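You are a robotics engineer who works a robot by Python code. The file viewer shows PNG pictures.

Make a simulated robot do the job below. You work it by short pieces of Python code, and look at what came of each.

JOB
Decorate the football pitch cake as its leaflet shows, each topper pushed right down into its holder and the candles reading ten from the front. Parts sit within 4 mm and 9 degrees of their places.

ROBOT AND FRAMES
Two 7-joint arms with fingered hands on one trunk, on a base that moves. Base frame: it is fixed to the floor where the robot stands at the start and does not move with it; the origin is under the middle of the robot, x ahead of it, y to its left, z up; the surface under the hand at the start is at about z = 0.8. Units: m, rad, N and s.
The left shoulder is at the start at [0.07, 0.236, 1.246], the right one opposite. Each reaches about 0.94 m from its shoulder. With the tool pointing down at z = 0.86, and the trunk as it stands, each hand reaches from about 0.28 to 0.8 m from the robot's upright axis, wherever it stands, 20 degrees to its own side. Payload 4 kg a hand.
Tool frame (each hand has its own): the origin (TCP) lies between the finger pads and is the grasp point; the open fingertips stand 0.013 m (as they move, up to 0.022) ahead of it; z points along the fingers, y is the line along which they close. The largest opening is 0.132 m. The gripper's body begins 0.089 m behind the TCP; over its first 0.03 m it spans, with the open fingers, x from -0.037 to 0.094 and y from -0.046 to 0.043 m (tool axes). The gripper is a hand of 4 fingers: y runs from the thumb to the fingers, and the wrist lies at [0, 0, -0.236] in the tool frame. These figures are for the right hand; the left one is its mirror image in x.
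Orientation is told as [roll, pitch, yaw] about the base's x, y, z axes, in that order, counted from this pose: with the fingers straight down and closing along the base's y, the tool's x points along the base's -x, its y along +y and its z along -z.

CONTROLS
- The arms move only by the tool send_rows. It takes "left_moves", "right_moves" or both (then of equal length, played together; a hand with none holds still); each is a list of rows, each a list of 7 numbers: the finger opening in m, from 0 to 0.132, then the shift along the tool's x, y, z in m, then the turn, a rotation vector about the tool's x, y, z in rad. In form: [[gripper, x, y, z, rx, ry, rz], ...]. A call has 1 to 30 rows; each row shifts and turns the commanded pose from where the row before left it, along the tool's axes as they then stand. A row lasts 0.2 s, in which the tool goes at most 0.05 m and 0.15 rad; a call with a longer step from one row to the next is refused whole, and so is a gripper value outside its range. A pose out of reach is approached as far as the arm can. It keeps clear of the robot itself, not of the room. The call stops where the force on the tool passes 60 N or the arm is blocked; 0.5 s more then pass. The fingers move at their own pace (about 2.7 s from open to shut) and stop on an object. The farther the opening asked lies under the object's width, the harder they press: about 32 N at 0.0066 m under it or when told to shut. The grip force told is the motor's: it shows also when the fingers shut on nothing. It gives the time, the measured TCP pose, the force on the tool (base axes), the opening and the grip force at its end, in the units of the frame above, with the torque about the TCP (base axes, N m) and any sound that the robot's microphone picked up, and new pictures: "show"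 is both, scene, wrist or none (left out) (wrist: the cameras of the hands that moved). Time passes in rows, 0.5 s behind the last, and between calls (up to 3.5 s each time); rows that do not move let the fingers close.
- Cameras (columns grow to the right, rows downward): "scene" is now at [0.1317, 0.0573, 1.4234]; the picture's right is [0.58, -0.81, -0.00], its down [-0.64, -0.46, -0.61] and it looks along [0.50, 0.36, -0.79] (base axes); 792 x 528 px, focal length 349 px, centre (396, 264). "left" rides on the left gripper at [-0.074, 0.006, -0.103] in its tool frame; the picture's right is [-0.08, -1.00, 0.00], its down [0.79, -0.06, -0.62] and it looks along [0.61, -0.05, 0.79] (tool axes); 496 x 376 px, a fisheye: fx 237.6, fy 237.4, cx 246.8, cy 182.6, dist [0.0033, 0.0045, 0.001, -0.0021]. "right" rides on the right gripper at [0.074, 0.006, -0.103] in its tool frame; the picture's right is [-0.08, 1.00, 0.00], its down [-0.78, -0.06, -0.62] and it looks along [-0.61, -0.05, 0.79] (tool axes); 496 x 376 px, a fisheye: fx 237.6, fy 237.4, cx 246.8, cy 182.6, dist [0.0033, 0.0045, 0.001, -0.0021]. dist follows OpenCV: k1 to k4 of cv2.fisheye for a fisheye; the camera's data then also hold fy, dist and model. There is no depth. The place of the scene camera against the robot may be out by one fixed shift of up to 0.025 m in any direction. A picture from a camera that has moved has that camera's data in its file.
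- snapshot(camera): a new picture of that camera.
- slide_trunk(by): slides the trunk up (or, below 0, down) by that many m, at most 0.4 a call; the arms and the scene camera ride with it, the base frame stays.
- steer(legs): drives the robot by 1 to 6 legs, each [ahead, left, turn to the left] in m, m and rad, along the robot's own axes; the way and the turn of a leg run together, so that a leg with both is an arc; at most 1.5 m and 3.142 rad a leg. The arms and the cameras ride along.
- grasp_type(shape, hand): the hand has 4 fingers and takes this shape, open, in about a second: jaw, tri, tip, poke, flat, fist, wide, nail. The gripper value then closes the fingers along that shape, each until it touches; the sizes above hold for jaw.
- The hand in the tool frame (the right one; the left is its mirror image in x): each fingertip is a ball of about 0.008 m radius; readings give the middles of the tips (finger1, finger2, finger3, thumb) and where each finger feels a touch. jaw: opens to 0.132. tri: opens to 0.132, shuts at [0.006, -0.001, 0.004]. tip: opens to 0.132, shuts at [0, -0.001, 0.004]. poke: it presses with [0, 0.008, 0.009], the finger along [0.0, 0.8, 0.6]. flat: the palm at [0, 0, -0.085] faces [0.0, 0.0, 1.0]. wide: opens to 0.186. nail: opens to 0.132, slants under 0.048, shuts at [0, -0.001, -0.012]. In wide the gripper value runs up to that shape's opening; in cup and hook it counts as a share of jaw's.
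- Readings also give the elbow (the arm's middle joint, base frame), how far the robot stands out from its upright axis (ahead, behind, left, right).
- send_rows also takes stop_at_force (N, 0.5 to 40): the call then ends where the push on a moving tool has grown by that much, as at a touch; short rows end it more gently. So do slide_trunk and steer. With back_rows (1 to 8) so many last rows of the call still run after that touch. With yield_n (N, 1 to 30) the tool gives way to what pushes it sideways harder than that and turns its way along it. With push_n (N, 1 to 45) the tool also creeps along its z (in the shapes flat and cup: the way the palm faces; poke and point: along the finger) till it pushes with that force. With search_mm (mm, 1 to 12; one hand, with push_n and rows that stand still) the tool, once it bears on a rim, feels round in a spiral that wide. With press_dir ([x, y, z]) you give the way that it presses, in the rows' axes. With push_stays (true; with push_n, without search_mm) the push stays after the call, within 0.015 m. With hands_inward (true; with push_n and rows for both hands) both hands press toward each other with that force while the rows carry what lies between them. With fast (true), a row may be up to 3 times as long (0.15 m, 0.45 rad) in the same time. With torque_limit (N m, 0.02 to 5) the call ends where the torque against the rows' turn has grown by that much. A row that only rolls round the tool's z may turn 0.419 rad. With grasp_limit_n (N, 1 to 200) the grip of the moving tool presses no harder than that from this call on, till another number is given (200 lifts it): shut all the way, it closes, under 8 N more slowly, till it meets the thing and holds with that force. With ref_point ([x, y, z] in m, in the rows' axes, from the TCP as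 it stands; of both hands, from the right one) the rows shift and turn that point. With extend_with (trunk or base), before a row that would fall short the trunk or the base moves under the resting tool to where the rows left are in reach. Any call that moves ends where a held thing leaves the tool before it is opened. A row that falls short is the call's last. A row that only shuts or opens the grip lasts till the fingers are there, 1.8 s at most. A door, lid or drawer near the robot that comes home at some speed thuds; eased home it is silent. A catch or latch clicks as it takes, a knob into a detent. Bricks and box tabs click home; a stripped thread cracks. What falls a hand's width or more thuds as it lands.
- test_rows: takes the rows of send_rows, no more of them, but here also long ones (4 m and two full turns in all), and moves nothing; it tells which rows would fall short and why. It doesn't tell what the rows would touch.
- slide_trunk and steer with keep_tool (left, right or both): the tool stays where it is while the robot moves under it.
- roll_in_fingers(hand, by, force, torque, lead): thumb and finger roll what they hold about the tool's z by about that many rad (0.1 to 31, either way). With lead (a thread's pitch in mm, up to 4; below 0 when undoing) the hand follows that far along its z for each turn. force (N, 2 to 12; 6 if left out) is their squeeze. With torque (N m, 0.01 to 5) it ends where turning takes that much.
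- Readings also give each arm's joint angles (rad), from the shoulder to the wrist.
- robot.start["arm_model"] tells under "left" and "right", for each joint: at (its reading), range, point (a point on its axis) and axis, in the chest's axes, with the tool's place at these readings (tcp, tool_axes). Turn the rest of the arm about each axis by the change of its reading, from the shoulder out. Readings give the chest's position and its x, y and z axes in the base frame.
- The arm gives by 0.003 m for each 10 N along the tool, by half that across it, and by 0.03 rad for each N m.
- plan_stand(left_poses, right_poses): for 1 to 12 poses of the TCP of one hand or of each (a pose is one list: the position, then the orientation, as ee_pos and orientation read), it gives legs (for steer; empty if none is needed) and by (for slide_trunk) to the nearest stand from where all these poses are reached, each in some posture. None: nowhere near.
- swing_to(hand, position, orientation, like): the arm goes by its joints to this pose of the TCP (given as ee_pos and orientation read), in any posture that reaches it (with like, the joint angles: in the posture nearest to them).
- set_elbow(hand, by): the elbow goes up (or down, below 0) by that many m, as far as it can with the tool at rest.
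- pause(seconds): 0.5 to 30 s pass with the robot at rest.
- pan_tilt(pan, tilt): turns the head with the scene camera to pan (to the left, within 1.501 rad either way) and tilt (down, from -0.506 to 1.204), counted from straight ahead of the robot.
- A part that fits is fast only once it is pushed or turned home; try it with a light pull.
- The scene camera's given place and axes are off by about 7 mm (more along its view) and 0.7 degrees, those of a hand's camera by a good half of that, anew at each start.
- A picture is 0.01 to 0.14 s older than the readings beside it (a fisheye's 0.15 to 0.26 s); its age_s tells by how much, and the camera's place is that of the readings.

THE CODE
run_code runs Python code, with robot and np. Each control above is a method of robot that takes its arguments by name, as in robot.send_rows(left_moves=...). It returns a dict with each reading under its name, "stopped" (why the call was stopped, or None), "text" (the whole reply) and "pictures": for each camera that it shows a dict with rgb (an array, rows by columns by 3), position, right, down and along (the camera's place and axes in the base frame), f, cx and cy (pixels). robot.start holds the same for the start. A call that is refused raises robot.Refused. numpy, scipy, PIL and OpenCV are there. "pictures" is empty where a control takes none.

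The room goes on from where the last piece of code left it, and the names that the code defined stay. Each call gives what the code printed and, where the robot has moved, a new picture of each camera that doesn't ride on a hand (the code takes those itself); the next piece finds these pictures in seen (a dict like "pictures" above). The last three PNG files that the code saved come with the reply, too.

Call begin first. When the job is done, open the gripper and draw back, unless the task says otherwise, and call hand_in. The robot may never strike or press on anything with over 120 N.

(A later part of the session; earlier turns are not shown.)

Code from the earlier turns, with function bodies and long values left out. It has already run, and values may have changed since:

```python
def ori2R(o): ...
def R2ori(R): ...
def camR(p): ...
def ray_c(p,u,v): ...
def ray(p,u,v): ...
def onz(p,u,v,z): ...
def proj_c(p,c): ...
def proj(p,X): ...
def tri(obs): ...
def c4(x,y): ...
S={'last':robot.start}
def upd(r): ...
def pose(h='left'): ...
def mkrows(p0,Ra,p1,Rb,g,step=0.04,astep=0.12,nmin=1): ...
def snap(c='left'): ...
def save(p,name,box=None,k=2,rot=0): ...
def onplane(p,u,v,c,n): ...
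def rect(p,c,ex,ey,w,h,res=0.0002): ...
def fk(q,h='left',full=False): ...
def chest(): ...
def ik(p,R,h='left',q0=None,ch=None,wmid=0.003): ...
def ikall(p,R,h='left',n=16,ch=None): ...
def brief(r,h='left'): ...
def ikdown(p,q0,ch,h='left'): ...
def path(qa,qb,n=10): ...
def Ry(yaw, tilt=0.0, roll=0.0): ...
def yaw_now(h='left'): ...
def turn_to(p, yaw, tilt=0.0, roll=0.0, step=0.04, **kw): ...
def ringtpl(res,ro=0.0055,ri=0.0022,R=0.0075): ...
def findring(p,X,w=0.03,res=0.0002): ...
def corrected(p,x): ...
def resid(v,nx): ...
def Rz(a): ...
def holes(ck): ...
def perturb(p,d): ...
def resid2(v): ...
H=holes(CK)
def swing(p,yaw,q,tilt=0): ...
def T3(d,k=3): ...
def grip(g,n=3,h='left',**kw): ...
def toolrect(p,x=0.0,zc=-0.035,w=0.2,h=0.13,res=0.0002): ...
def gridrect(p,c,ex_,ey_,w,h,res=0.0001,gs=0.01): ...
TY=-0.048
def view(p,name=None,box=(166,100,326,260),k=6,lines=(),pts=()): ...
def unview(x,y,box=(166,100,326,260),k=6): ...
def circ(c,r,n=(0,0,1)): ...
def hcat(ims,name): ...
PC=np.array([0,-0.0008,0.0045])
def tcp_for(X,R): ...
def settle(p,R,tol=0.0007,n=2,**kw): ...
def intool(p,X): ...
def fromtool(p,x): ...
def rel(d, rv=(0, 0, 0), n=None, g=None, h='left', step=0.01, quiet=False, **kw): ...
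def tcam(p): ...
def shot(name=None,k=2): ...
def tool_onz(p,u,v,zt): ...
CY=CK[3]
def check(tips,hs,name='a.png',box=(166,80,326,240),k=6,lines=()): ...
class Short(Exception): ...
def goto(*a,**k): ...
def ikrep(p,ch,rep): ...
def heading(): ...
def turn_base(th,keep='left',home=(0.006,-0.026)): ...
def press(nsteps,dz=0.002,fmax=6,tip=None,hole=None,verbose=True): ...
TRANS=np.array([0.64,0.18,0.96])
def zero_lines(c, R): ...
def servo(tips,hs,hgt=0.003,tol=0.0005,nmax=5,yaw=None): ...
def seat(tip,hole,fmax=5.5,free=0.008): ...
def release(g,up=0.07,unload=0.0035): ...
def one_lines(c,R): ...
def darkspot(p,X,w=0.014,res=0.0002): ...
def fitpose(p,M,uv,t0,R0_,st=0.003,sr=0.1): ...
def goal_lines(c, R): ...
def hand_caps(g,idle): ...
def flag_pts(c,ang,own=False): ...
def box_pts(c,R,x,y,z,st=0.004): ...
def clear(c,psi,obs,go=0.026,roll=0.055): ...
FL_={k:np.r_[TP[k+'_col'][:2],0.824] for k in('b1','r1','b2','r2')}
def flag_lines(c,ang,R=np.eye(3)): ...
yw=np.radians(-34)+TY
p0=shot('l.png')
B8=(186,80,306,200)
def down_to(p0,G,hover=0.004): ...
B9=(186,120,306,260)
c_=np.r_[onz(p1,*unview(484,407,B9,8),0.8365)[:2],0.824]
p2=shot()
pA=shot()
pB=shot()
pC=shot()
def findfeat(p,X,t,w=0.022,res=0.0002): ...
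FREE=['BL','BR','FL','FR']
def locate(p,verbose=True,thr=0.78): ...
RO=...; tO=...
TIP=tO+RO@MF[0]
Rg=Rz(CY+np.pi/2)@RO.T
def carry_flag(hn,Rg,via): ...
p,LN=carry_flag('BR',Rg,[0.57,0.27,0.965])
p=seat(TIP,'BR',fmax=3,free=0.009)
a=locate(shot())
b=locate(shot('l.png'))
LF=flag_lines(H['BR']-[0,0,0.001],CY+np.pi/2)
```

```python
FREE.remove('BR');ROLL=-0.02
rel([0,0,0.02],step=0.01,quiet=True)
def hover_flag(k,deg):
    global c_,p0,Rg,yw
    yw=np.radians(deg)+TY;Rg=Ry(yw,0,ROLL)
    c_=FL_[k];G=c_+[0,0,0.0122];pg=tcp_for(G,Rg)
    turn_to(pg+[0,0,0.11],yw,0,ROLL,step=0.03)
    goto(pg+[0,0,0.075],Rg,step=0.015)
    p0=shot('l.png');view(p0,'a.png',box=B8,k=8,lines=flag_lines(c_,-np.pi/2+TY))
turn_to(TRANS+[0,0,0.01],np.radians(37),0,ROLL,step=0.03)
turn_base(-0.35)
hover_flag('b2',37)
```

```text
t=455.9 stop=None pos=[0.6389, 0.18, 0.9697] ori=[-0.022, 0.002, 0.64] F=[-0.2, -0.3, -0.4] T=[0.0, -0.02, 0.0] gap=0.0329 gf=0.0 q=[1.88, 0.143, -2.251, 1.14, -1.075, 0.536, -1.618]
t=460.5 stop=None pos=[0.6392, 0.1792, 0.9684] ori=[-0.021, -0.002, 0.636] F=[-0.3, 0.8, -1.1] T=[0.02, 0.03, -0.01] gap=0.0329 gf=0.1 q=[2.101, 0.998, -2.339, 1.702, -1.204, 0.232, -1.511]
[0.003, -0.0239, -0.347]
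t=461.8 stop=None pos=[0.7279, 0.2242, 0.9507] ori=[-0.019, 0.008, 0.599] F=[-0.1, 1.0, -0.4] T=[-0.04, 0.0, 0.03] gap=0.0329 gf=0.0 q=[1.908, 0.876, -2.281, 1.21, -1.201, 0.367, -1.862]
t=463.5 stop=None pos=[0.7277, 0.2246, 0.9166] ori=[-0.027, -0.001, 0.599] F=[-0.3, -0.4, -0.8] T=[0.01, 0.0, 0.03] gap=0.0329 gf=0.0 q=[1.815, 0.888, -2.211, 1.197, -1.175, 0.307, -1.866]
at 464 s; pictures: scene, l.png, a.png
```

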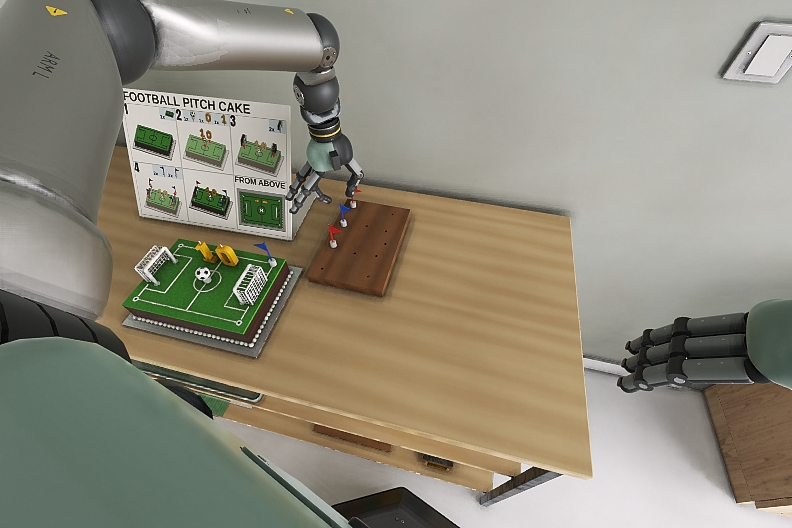

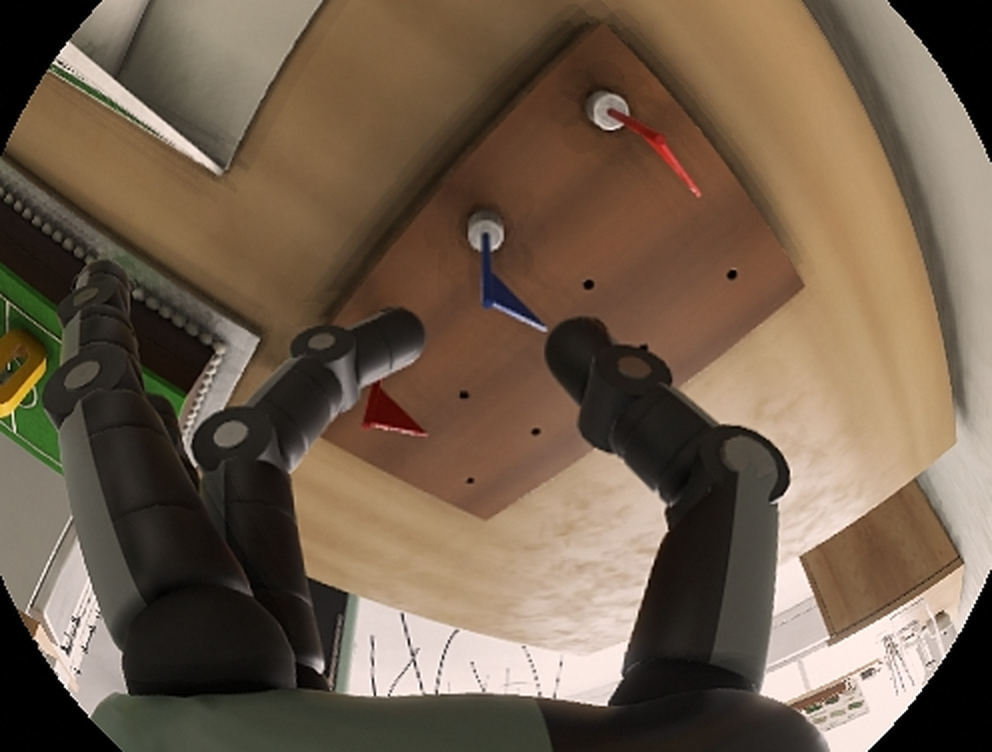

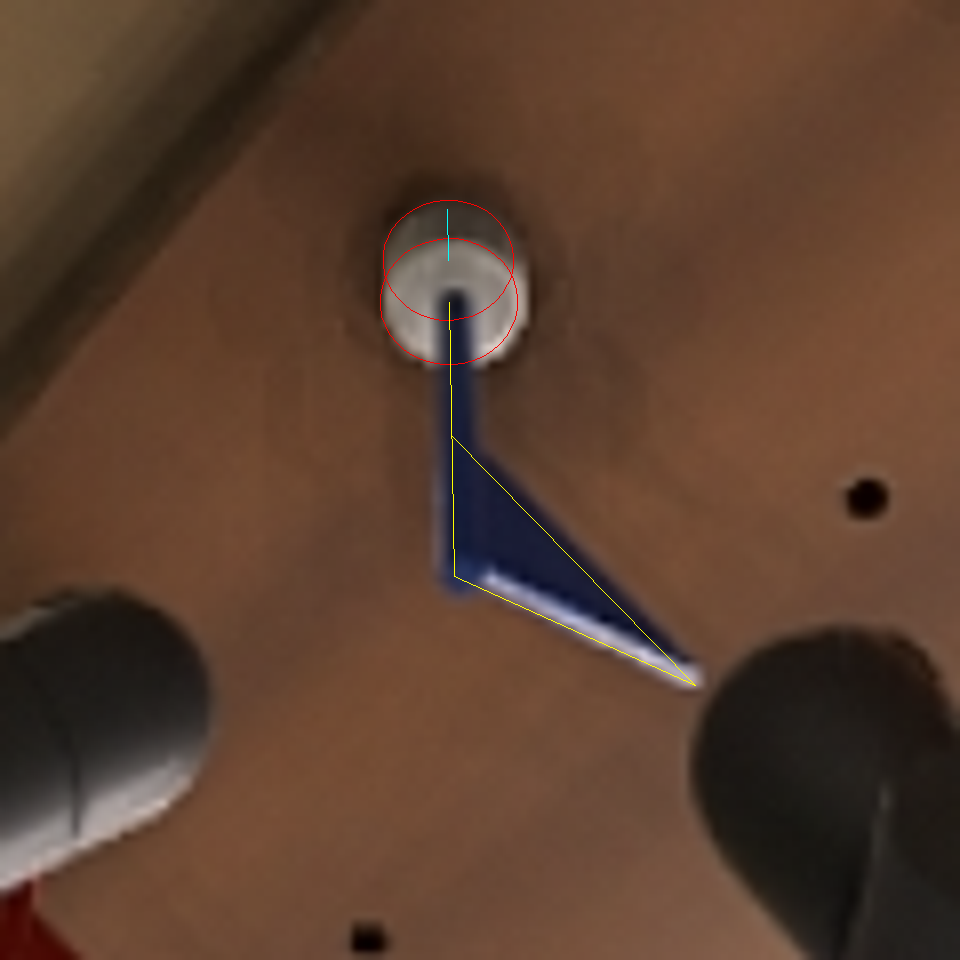

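```python
c_=np.r_[onz(p0,*unview(454,303,B8,8),0.8365)[:2],0.824];G=c_+[0,0,0.012];print(c_)
r=down_to(p0,G,hover=0.003)
p1=shot('l.png');print(intool(p1,G)-PC)
view(p1,'a.png',box=B9,k=8,lines=flag_lines(c_,-np.pi/2+TY),pts=[(fromtool(p1,PC),'black')])
```

```text
[0.7285 0.2237 0.824 ]
[-0.0002 -0.0002 -0.0771]
t=468.8 stop=None pos=[0.728, 0.225, 0.8411] ori=[-0.024, -0.001, 0.597] F=[0.4, -0.6, 0.4] T=[0.0, -0.03, -0.02] gap=0.0329 gf=0.0 q=[1.618, 0.855, -2.152, 1.098, -1.061, 0.271, -1.881]
[-0.0006 -0.0008  0.0013]
at 469 s; pictures: scene, l.png, a.png
```

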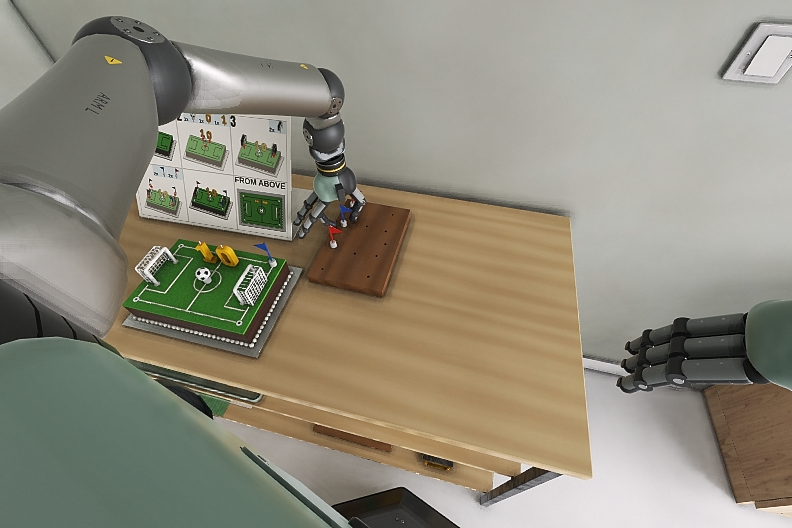

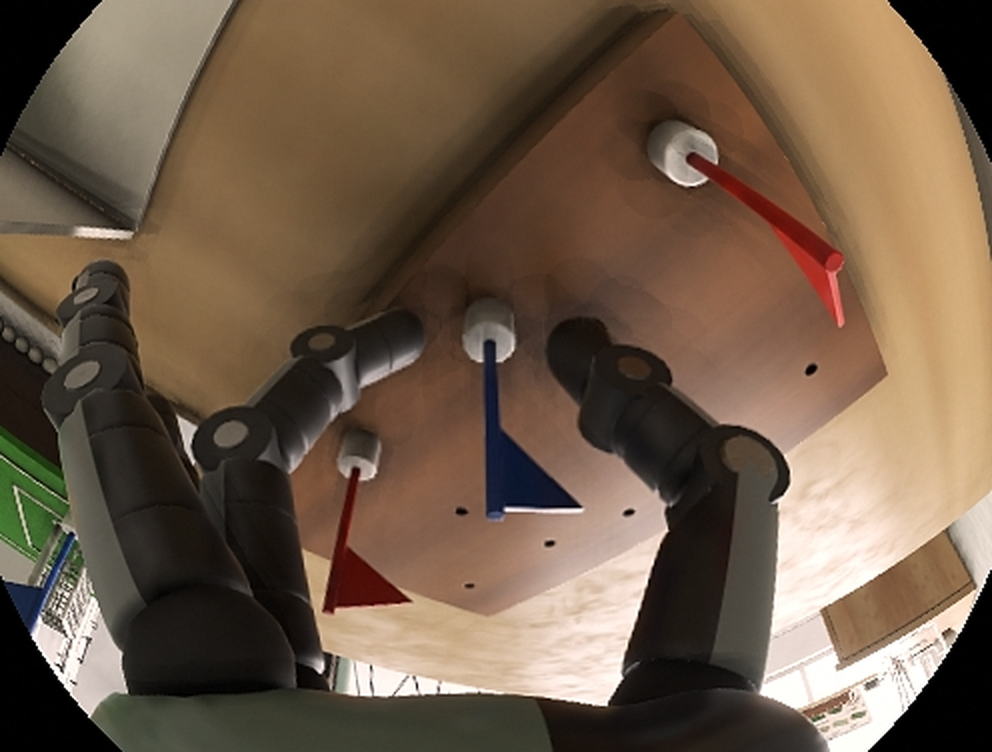

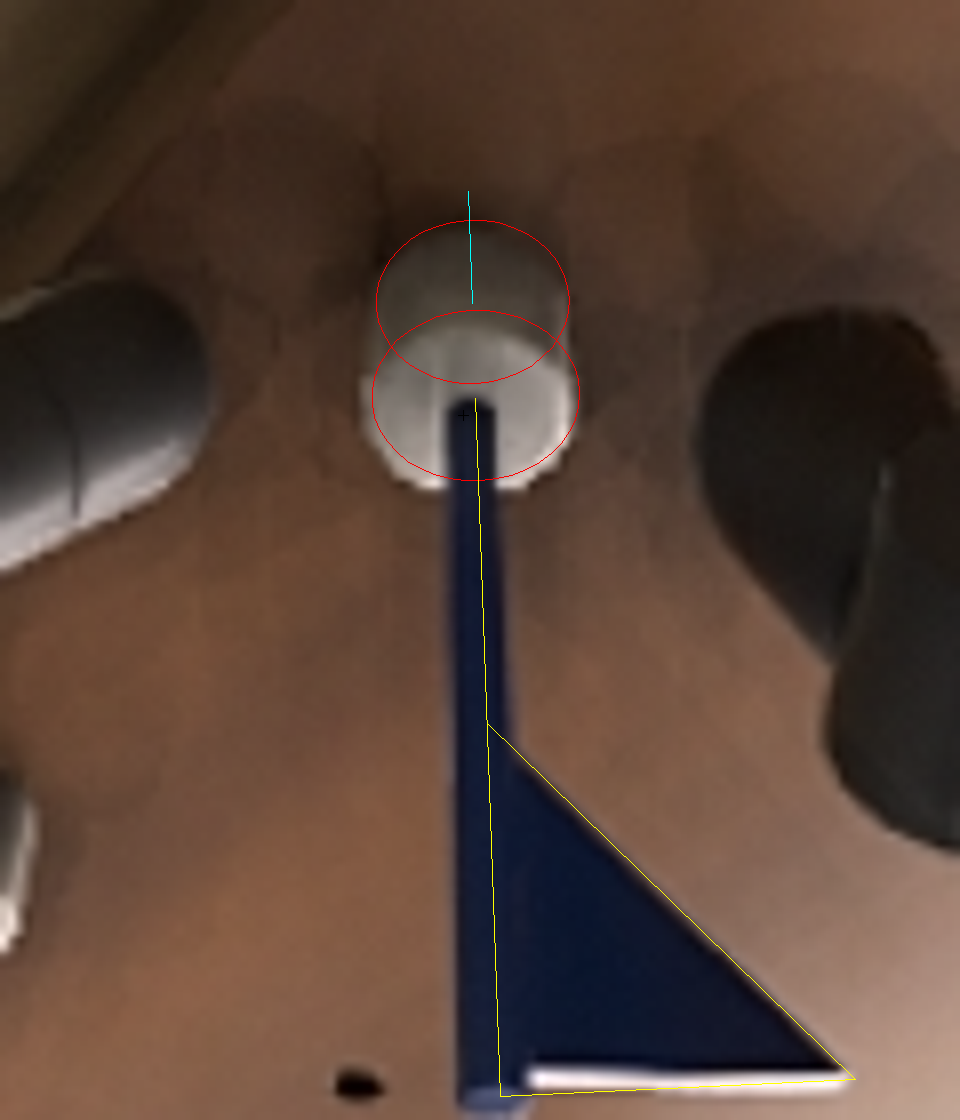

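```python
def take_flag(uv):
    global c_,p2,pA,pB,pC
    c_=np.r_[onz(p1,*unview(*uv,B9,8),0.8365)[:2],0.824];G=c_+[0,0,0.0118]
    d=G-fromtool(p1,PC);print(d)
    r=rel(d,step=0.001,stop_at_force=1.8)
    p2=shot();print(S['last']['left_mean force'])
    r=grip(0.006,n=4,grasp_limit_n=8)
    pA=shot();print(S['last']['left_mean force'])
    assert r['left_finger_gap']>0.009
    r=rel([0,0,0.012],step=0.002,stop_at_force=4);pB=shot()
    r=rel([0,0,0.018],step=0.003,stop_at_force=4);pC=shot()
    hcat([view(tcam(q),box=B11,k=6,pts=[(PC,'red')]) for q in(p2,pC)],'a.png')
B11=(176,120,316,270)
take_flag((469,412))
```

```text
[ 0.     -0.0004 -0.0014]
t=470.1 stop=None pos=[0.7273, 0.2252, 0.8395] ori=[-0.023, 0.0, 0.598] F=[0.1, 0.0, 0.3] T=[-0.03, 0.0, -0.02] gap=0.0329 gf=0.1 q=[1.613, 0.852, -2.15, 1.096, -1.058, 0.271, -1.88]
[0.31, 0.1, 0.58]
gap 0.0117 gf 7.6 F [0.0, 0.1, 0.9] T [0.01, 0.0, -0.01] tips [[-0.0225, 0.0808, 0.0031], [-0.0002, 0.0124, 0.0045], [0.0233, 0.0882, -0.0012], [-0.0004, -0.0152, 0.0026]] {'left_touch': [None, [0.0006, 0.0058, 0.0053], None, [0.0004, -0.0076, 0.003]]} None
[-0.26, 0.09, 0.17]
t=475.2 stop=None pos=[0.7282, 0.2244, 0.8525] ori=[-0.025, -0.001, 0.599] F=[0.9, 0.3, 0.4] T=[-0.03, 0.01, 0.0] gap=0.0117 gf=7.7 q=[1.641, 0.864, -2.149, 1.117, -1.082, 0.267, -1.88]
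    left_touch : [None, [0.0003, 0.0058, 0.0053], None, [0.0007, -0.0076, 0.0024]]
t=477.6 stop=None pos=[0.7266, 0.2242, 0.8709] ori=[-0.025, -0.001, 0.599] F=[0.2, 0.7, -0.1] T=[-0.01, 0.03, -0.02] gap=0.0117 gf=7.6 q=[1.681, 0.88, -2.143, 1.145, -1.121, 0.264, -1.881]
    left_touch : [None, [-0.0003, 0.0064, 0.0054], None, [0.0011, -0.0061, 0.0024]]
at 478 s; pictures: scene, a.png
```

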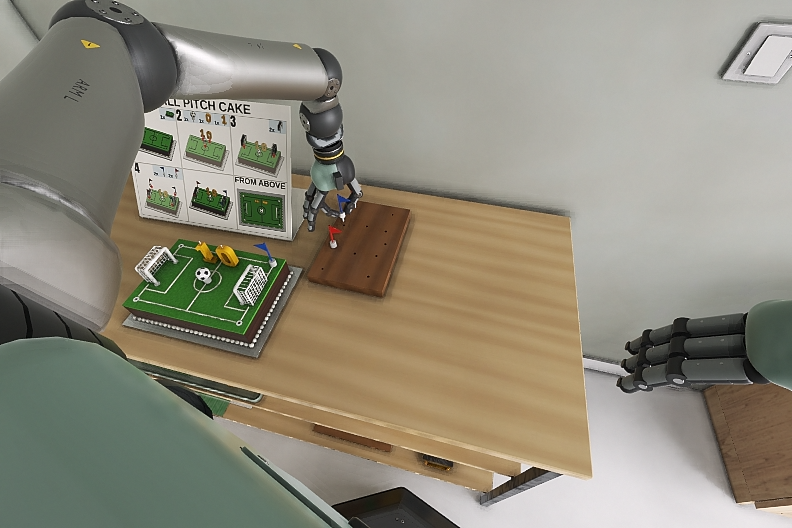

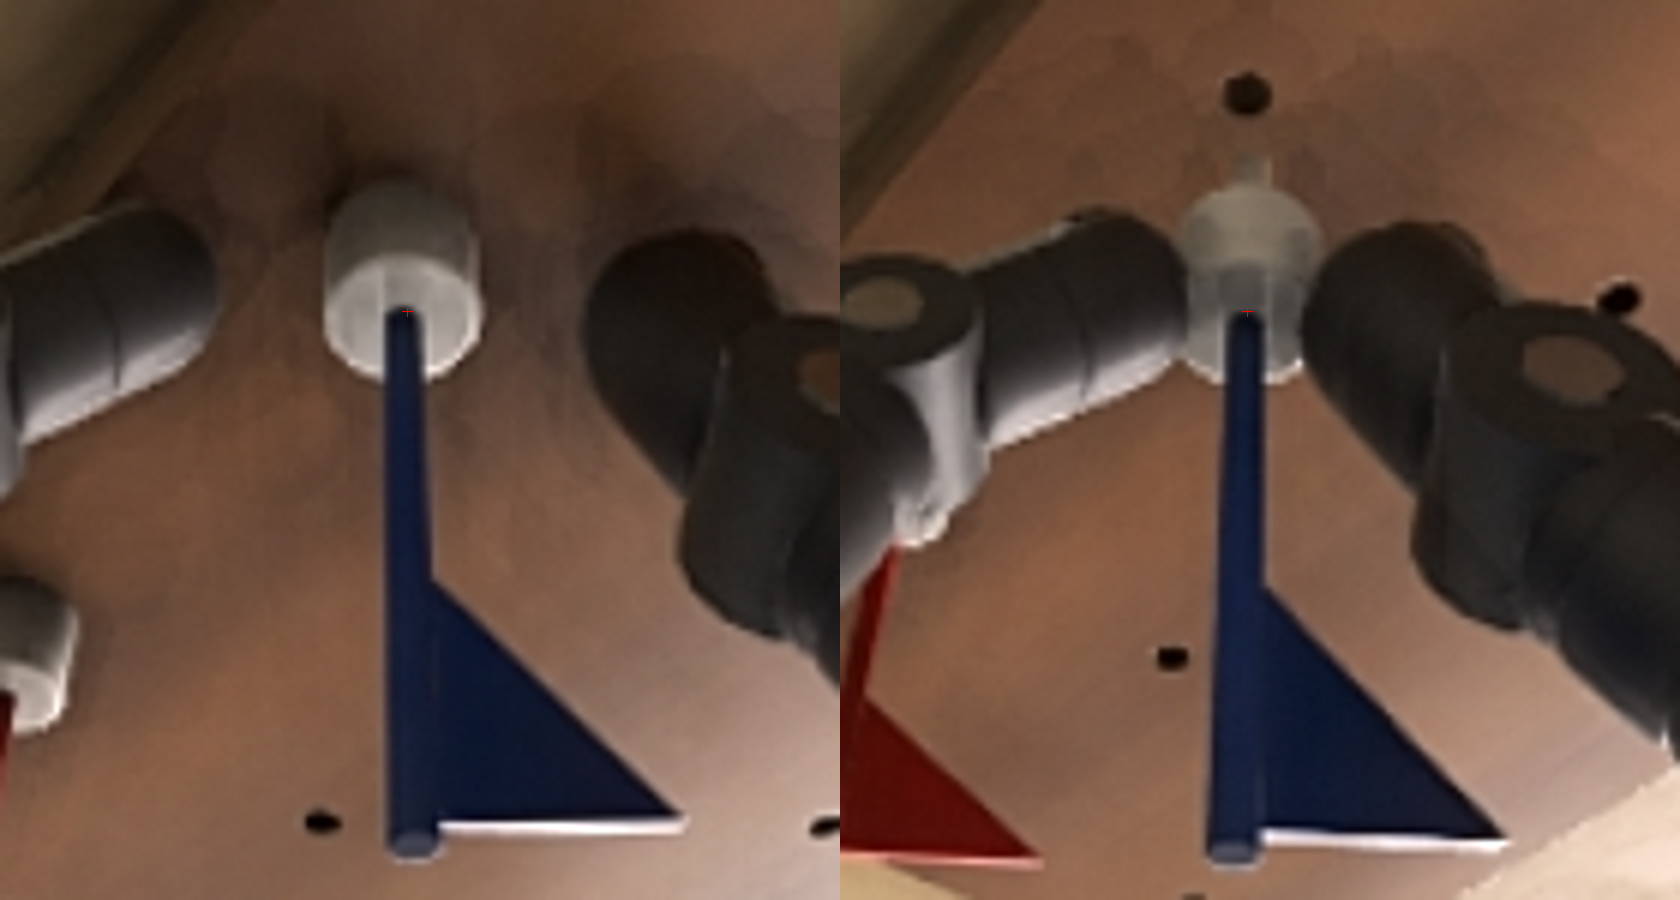

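```python
MF=np.array([[0,0,-0.017],[0,0,0.0125],[0,0,0.0672],[0.0281,0,0.0545]])
def fit_flag(uv2,uvs,ang):
    global tO,RO,TIP,Rg
    cf=np.r_[onz(p2,*unview(*uv2,B11,6),0.8365)[:2],0.824];tA,RA=intool(p2,cf),p2['tR'].T@Rz(-np.pi/2+TY);print(tA)
    tO,RO=fitpose(pC,MF,[unview(*u,B11,6) for u in uvs],tA,RA,st=np.array([0.002,0.002,0.0006]))
    TIP=tO+RO@MF[0];print(tO,TIP);Rg=Rz(CY+ang)@RO.T;print(R2ori(Rg))
fit_flag((403,316),[(413,163),(407,321),(396,853),(662,843)],np.pi/2)
rel([0,0,0.09],step=0.015)
turn_to(TRANS+[0,0,0.005],1.6,0,0,step=0.03)
turn_base(0.15)
p,LN=carry_flag('FR',Rg,[0.49,0.23,0.97])
```

```text
[-0.0005 -0.      0.0155]
fit d [ 0.0012 -0.0008  0.0007  0.0275 -0.0063  0.0356] rms px 0.3218726486837951
[ 0.0006 -0.0009  0.0162] [ 0.0006 -0.0009  0.0332]
[ 0.0037  0.0051 -2.4933]
t=479.8 stop=None pos=[0.7278, 0.2237, 0.9622] ori=[-0.025, -0.001, 0.599] F=[-1.0, 0.3, 1.1] T=[-0.04, -0.02, -0.03] gap=0.0117 gf=7.5 q=[1.848, 0.915, -2.121, 1.208, -1.293, 0.278, -1.901]
    left_touch : [None, [0.0001, 0.0071, 0.0045], None, [0.0011, -0.0069, 0.0028]]
t=482.1 stop=None pos=[0.6389, 0.1795, 0.9632] ori=[-0.003, -0.006, 1.6] F=[-0.4, -0.2, 0.2] T=[-0.06, -0.03, 0.0] gap=0.0117 gf=7.8 q=[1.93, 1.031, -2.105, 1.663, -1.333, 0.154, -0.586]
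    left_touch : [None, [0.0005, 0.0053, 0.005], None, [0.0007, -0.008, 0.0031]]
t=486.8 stop=None pos=[0.6398, 0.1762, 0.9631] ori=[0.0, -0.008, 1.593] F=[0.0, -0.1, -0.1] T=[0.01, -0.02, 0.01] gap=0.011 gf=8.0 q=[1.768, 0.157, -2.046, 1.031, -1.286, 0.386, -0.806]
    left_touch : [None, [0.0001, 0.0069, 0.0049], None, [0.001, -0.0069, 0.0036]]
[0.0019, -0.0263, 0.141]
t=492.4 stop=None pos=[0.489, 0.2317, 0.9704] ori=[0.006, -0.002, -2.495] F=[0.1, 0.2, 0.0] T=[0.03, 0.02, -0.03] gap=0.0109 gf=8.1 q=[1.897, 0.616, -2.019, 1.848, -1.248, 0.182, 1.709]
    left_touch : [None, [-0.001, 0.0064, 0.0046], None, [0.0005, -0.007, 0.0031]]
t=494.0 stop=None pos=[0.4156, 0.3241, 0.9696] ori=[0.008, 0.008, -2.497] F=[-0.4, -0.6, -1.3] T=[0.02, 0.02, -0.05] gap=0.0109 gf=8.0 q=[1.983, 0.963, -2.091, 2.091, -1.297, 0.103, 1.585]
    left_touch : [None, [0.0003, 0.0076, 0.0052], None, [0.0009, -0.0066, 0.0024]]
t=495.5 stop=None pos=[0.4119, 0.3249, 0.9452] ori=[0.006, 0.008, -2.498] F=[-0.2, 0.0, 0.4] T=[0.0, 0.02, 0.02] gap=0.0109 gf=7.4 q=[1.923, 0.958, -2.121, 2.073, -1.244, 0.044, 1.571]
    left_touch : [None, [-0.0003, 0.007, 0.0053], None, [0.0009, -0.0067, 0.0038]]
t=498.3 stop=None pos=[0.4138, 0.3267, 0.9017] ori=[-0.001, 0.005, -2.492] F=[0.5, 0.2, 0.7] T=[-0.01, -0.01, 0.0] gap=0.0109 gf=8.2 q=[1.822, 0.935, -2.14, 2.021, -1.176, -0.03, 1.546]
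    left_touch : [None, [0.0001, 0.0067, 0.0047], None, [0.0007, -0.0068, 0.0028]]
marks ['FR'] d(mm,mrad) [ 0.8  0.9  0.1  0.1 -0.1 -0. ] rms 0.03
FR hole - tip (mm) [ -1.61  -2.38 -12.38]
ori [ 0.0014  0.0051 -2.4911]
at 499 s; pictures: scene, l.png, a.png
```

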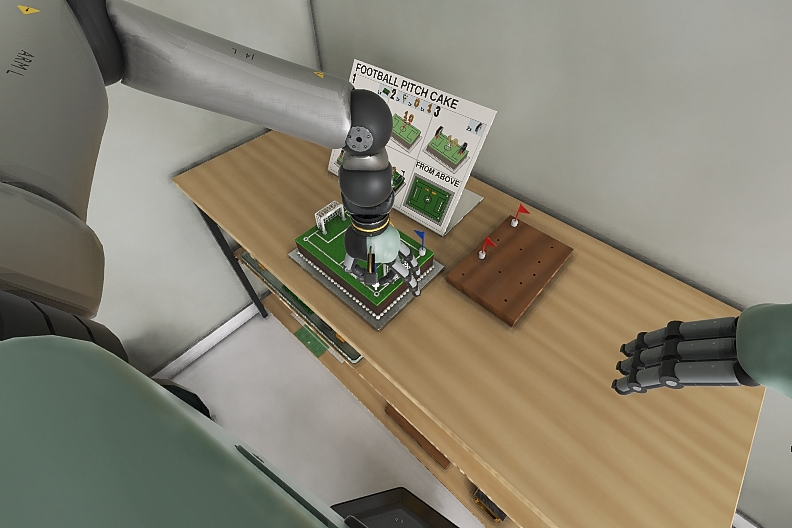

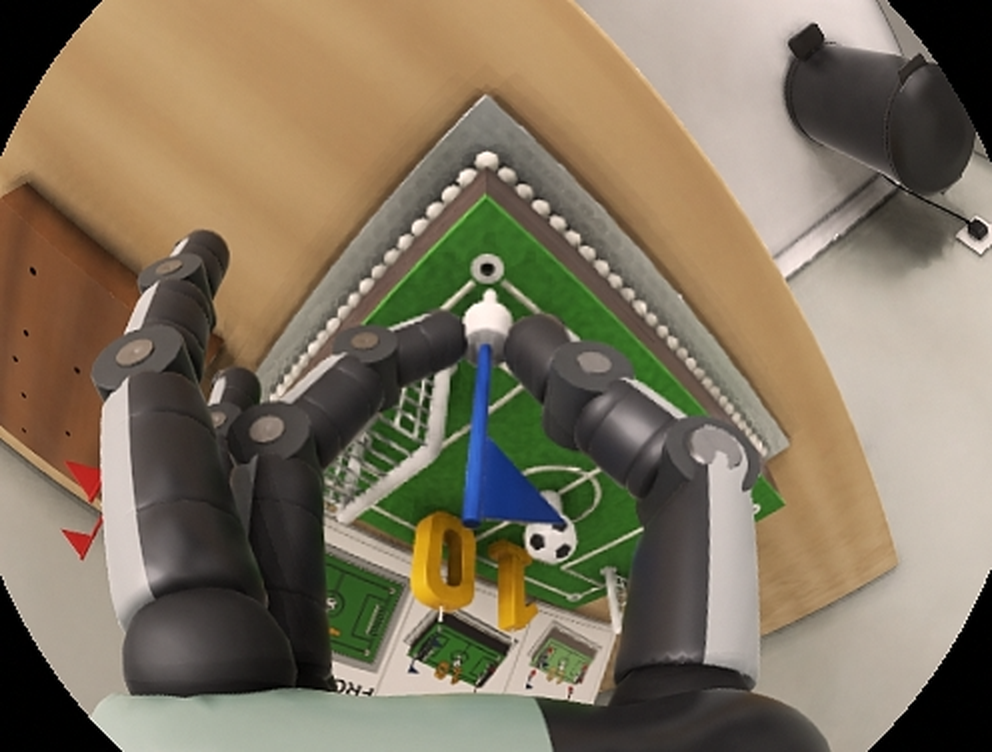

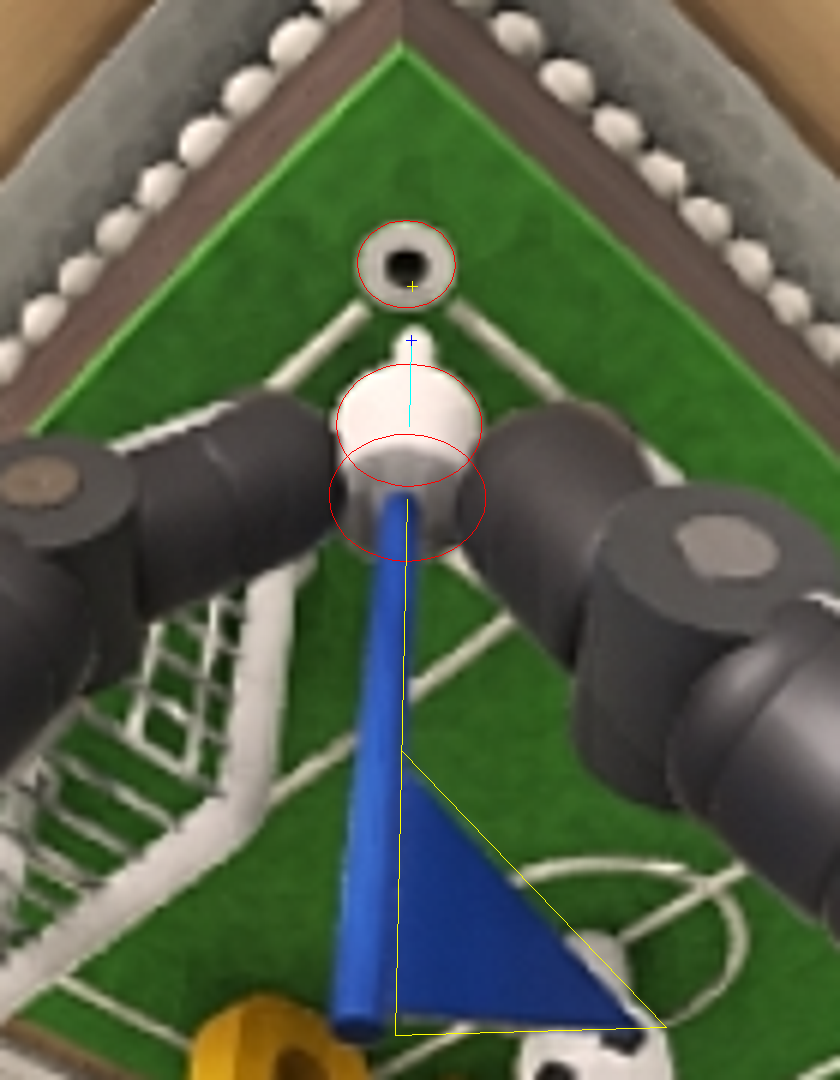

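```python
B12=(176,90,316,270)
def refit(p,uvs,ang):
    global tO,RO,TIP,LN
    tO,RO=fitpose(p,MF,[unview(*u,B12,6) for u in uvs],tO,RO,st=np.array([0.002,0.002,0.0004]))
    TIP=tO+RO@MF[0];LN=[(np.array(L),c_) for L,c_ in flag_lines(tO,0,RO)]
    o=R2ori(Rz(CY+ang)@RO.T);print(tO,TIP,o);return o
o=refit(p,[(413,342),(402,502),(356,1027),(640,1028)],np.pi/2)
p=servo([TIP],['FR'],hgt=0.007,yaw=o[2])
r=rel([0,0,-0.013],step=0.0015,stop_at_force=2)
p,D=check([TIP],['FR'],box=B12,k=6,lines=LN);print(S['last']['left_mean force'])
```

```text
fit d [ 0.0002  0.0003  0.0002  0.0319  0.0016 -0.0079] rms px 0.20453069037433674
[ 0.0008 -0.0006  0.0165] [ 0.0008 -0.0012  0.0334] [ 0.0356  0.0037 -2.5013]
servo [-1.64 -2.79 -5.1 ] -0.0104
servo [ 1.11  0.96 -0.78] -0.0005
servo [-0.39 -0.24  0.58] -0.0008
t=504.7 stop=None pos=[0.4138, 0.3248, 0.8835] ori=[-0.001, 0.003, -2.498] F=[0.2, 0.2, 0.1] T=[0.02, 0.02, 0.02] gap=0.0109 gf=8.1 q=[1.778, 0.923, -2.147, 2.002, -1.145, -0.059, 1.531]
    left_touch : [None, [0.0002, 0.0068, 0.0052], None, [0.0012, -0.0076, 0.0025]]
marks ['p4'] d(mm,mrad) [ 0.9 -0.6  0.  -0.  -0.  -0.1] rms 0.09
FR hole - tip (mm) [-0.91 -0.4   6.43]
ori [ 0.0005  0.0039 -2.5001]
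[-0.01, -0.21, 0.06]
at 505 s; pictures: scene, l.png, a.png
```

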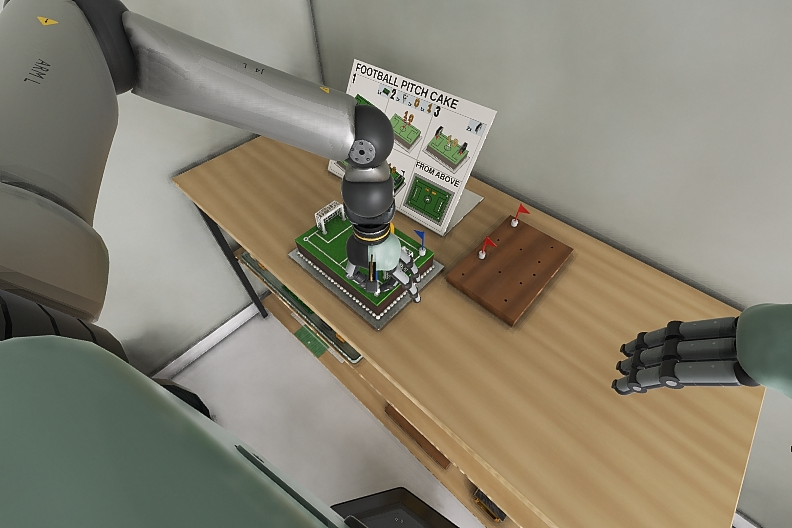

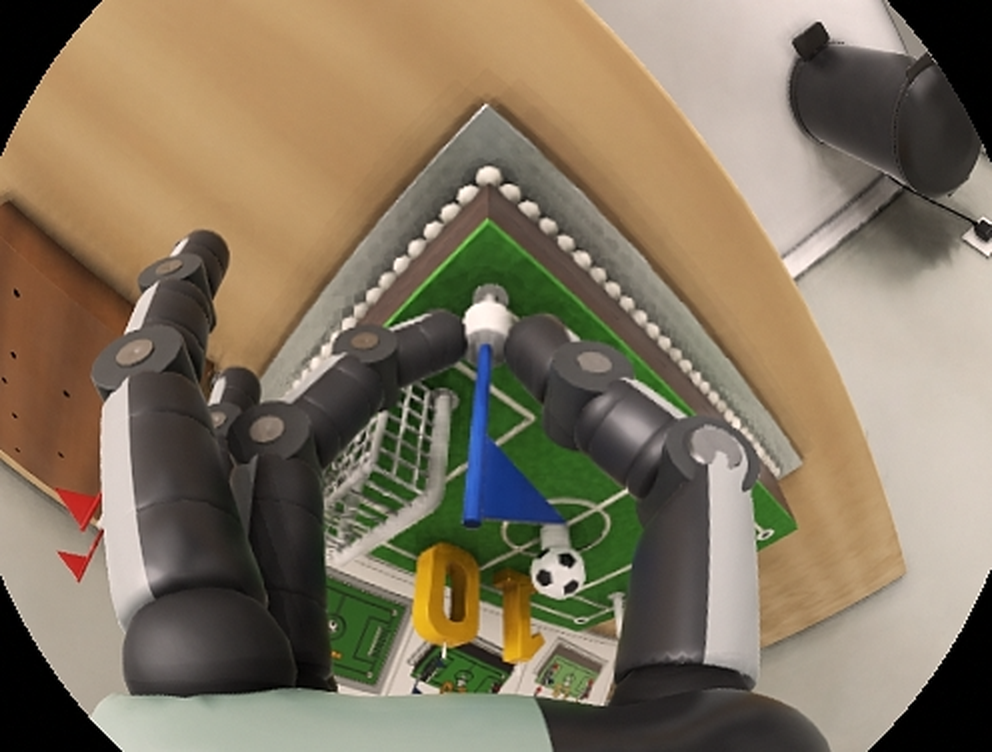

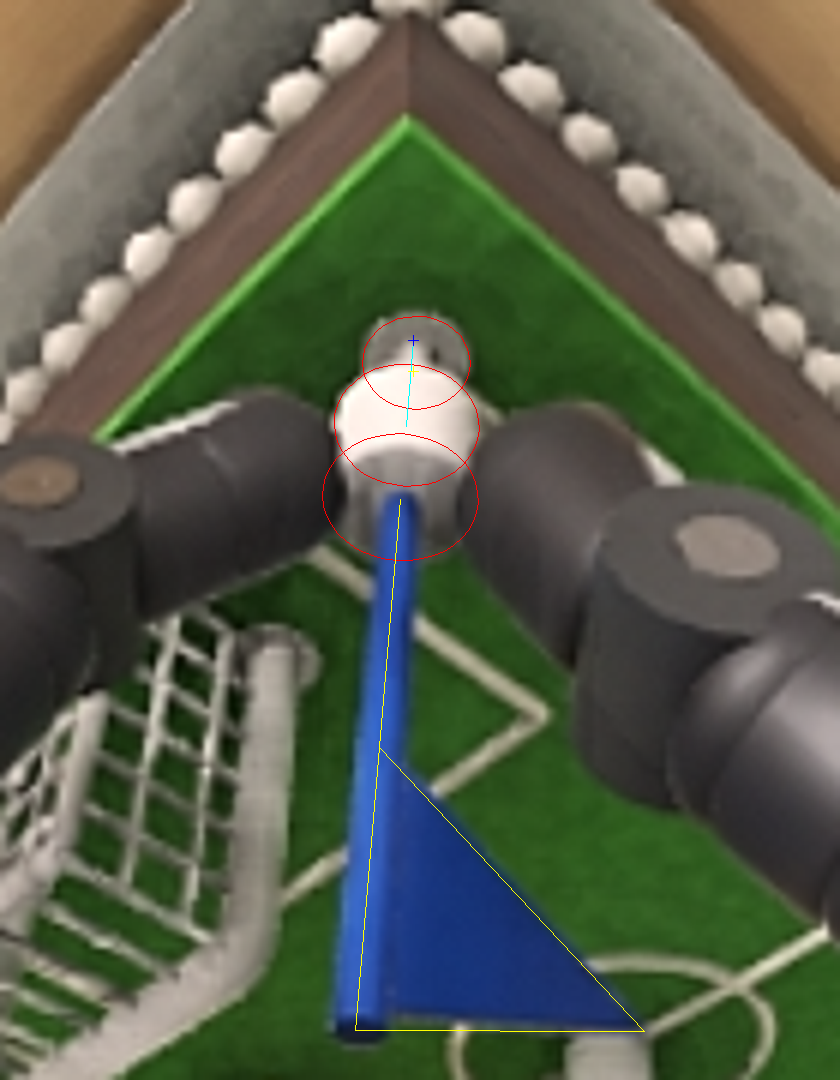

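```python
rel([-0.0006,-0.0001,0],quiet=True)
r=rel([0,0,-0.0085],step=0.0015,stop_at_force=2)
p=press(7,dz=0.001,fmax=1.8,tip=TIP,hole='FR')
view(p,'a.png',box=B12,k=6,lines=flag_lines(H['FR']-[0,0,0.001],CY+np.pi/2))
```

```text
t=507.1 stop=None pos=[0.4125, 0.3253, 0.8757] ori=[-0.001, 0.003, -2.498] F=[-0.3, 0.3, 0.0] T=[0.0, -0.02, 0.01] gap=0.0109 gf=7.5 q=[1.761, 0.92, -2.15, 1.991, -1.133, -0.07, 1.524]
    left_touch : [None, [-0.0002, 0.0072, 0.0044], None, [0.0009, -0.0072, 0.0025]]
0 z 0.8744 F [ 0.02 -0.05 -0.09] hole-tip [-0.6 -0.4 15.4] stop None {} [[0.0003, 0.0074, 0.0049], [0.0009, -0.0073, 0.0028]]
1 z 0.8735 F [0.04 0.08 0.2 ] hole-tip [-0.1 -0.  16.4] stop None {} [[-0.0009, 0.0062, 0.0052], [0.0008, -0.0069, 0.0034]]
2 z 0.8723 F [-0.07 -0.04  0.06] hole-tip [-0.2  0.6 17.9] stop None {} [[0.0002, 0.0072, 0.0049], [0.0011, -0.0075, 0.0033]]
3 z 0.8723 F [-0.16 -0.24  1.57] hole-tip [ 0.3  0.2 18.3] stop None {} [[-0.0002, 0.0066, 0.0057], [0.0009, -0.0073, 0.0035]]
4 z 0.8718 F [0.19 0.   1.99] hole-tip [ 0.2  0.3 18.3] stop None {} [[0.0006, 0.0055, 0.0052], [0.0006, -0.0068, 0.0041]]
at 514 s; pictures: scene, a.png
```

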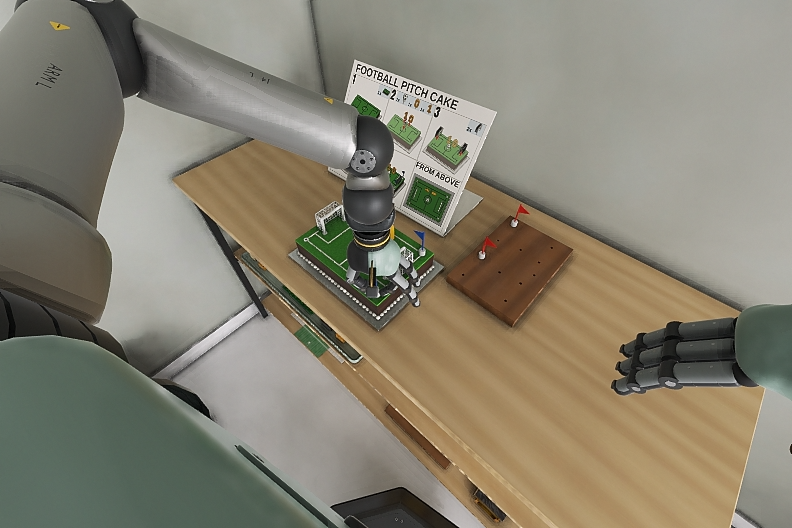

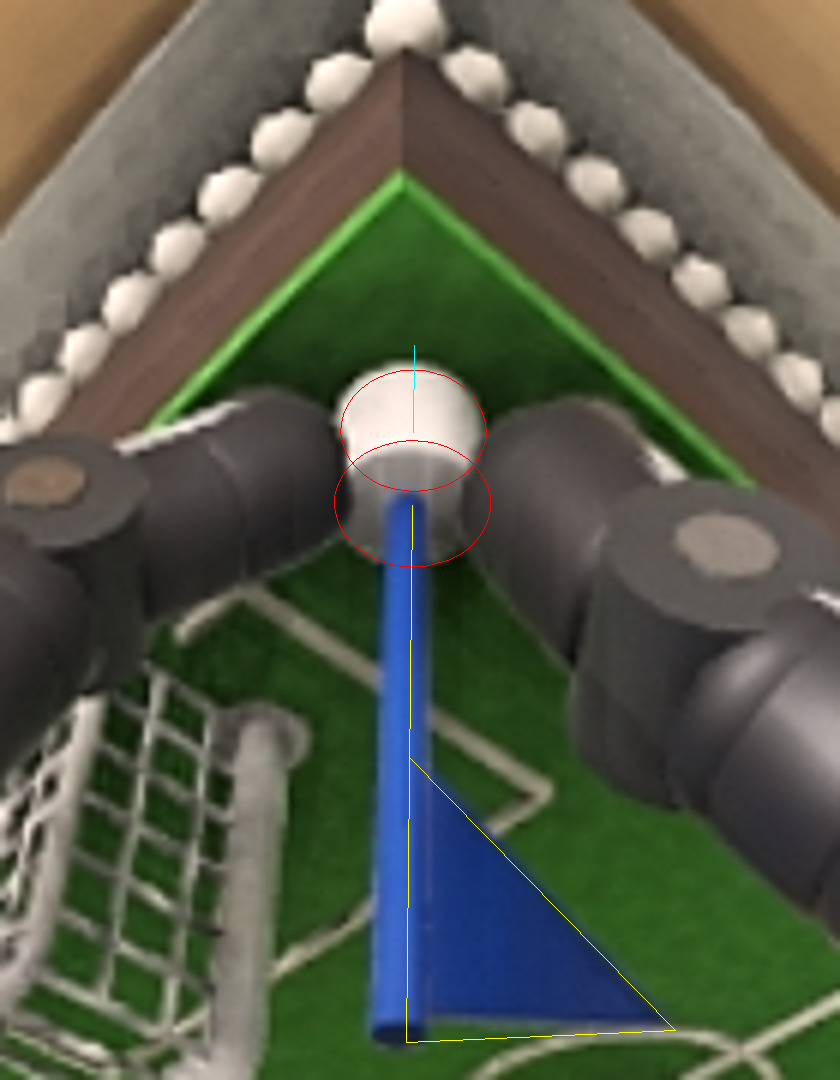

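```python
def let_go(hn,ang):
    rel([0,0,0.002],n=2,quiet=True);upd(robot.pause(seconds=0.5));print(S['last']['left_mean force'])
    grip(0.02,n=3);rel([0,0,0.004],n=2,quiet=True);grip(0.031,n=3);a=locate(shot())
    r=rel([0,0,0.085],step=0.004,stop_at_force=1.8);assert not r['stopped'];b=locate(shot())
    LF=flag_lines(H[hn]-[0,0,0.001],CY+ang)
    hcat([view(a,box=(176,100,316,270),k=5,lines=LF),view(b,box=(176,50,316,220),k=5,lines=LF)],'b.png');FREE.remove(hn)
let_go('FR',np.pi/2)
rel([0,0,0.012],quiet=True)
turn_to([0.52,0.22,0.972],np.radians(141),0,0,step=0.03)
ROLL=0.0
hover_flag('r1',141)
```

```text
[-0.28, -0.21, 0.19]
gap 0.0189 gf 0.1 F [-0.5, -0.6, 0.8] T [-0.01, 0.01, 0.03] tips [[-0.0226, 0.1015, -0.0128], [0.0005, 0.0178, 0.0047], [0.0226, 0.0992, -0.0095], [0.0001, -0.0199, 0.0036]] {} None
gap 0.0295 gf 0.0 F [0.3, -1.1, -0.2] T [0.01, 0.01, 0.01] tips [[-0.0225, 0.1007, -0.0111], [-0.0004, 0.0234, 0.0049], [0.0226, 0.0992, -0.0095], [-0.0002, -0.0248, 0.0034]] {} None
marks ['p4', 't4'] d(mm,mrad) [-1.1 -0.2 -1.6 -0.6  0.3 -0.2] rms 1.02
t=524.1 stop=None pos=[0.411, 0.3248, 0.9628] ori=[-0.001, 0.003, -2.498] F=[-0.2, 0.5, -0.7] T=[0.01, -0.01, 0.0] gap=0.0296 gf=0.0 q=[1.943, 0.96, -2.094, 2.08, -1.281, 0.073, 1.578]
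marks ['p1', 'p2', 't4'] d(mm,mrad) [-0.  -0.6  0.1  0.2 -0.1 -0.1] rms 0.12
t=528.6 stop=None pos=[0.5196, 0.2202, 0.9726] ori=[0.0, -0.005, 2.456] F=[0.2, -0.3, 0.3] T=[0.01, -0.03, -0.03] gap=0.0296 gf=0.1 q=[1.932, 0.504, -2.11, 1.73, -1.173, 0.253, 0.363]
t=530.7 stop=None pos=[0.6569, 0.2261, 0.952] ori=[-0.001, 0.005, 2.418] F=[0.8, -0.6, 0.2] T=[-0.01, 0.03, 0.01] gap=0.0296 gf=0.1 q=[1.784, 0.164, -2.232, 0.962, -1.143, 0.518, -0.021]
t=531.7 stop=None pos=[0.6592, 0.2264, 0.9152] ori=[-0.001, -0.004, 2.41] F=[0.4, 0.2, 0.0] T=[0.03, 0.01, 0.0] gap=0.0296 gf=0.0 q=[1.714, 0.136, -2.255, 0.901, -1.108, 0.506, -0.037]
at 532 s; pictures: scene, b.png, l.png, a.png
```

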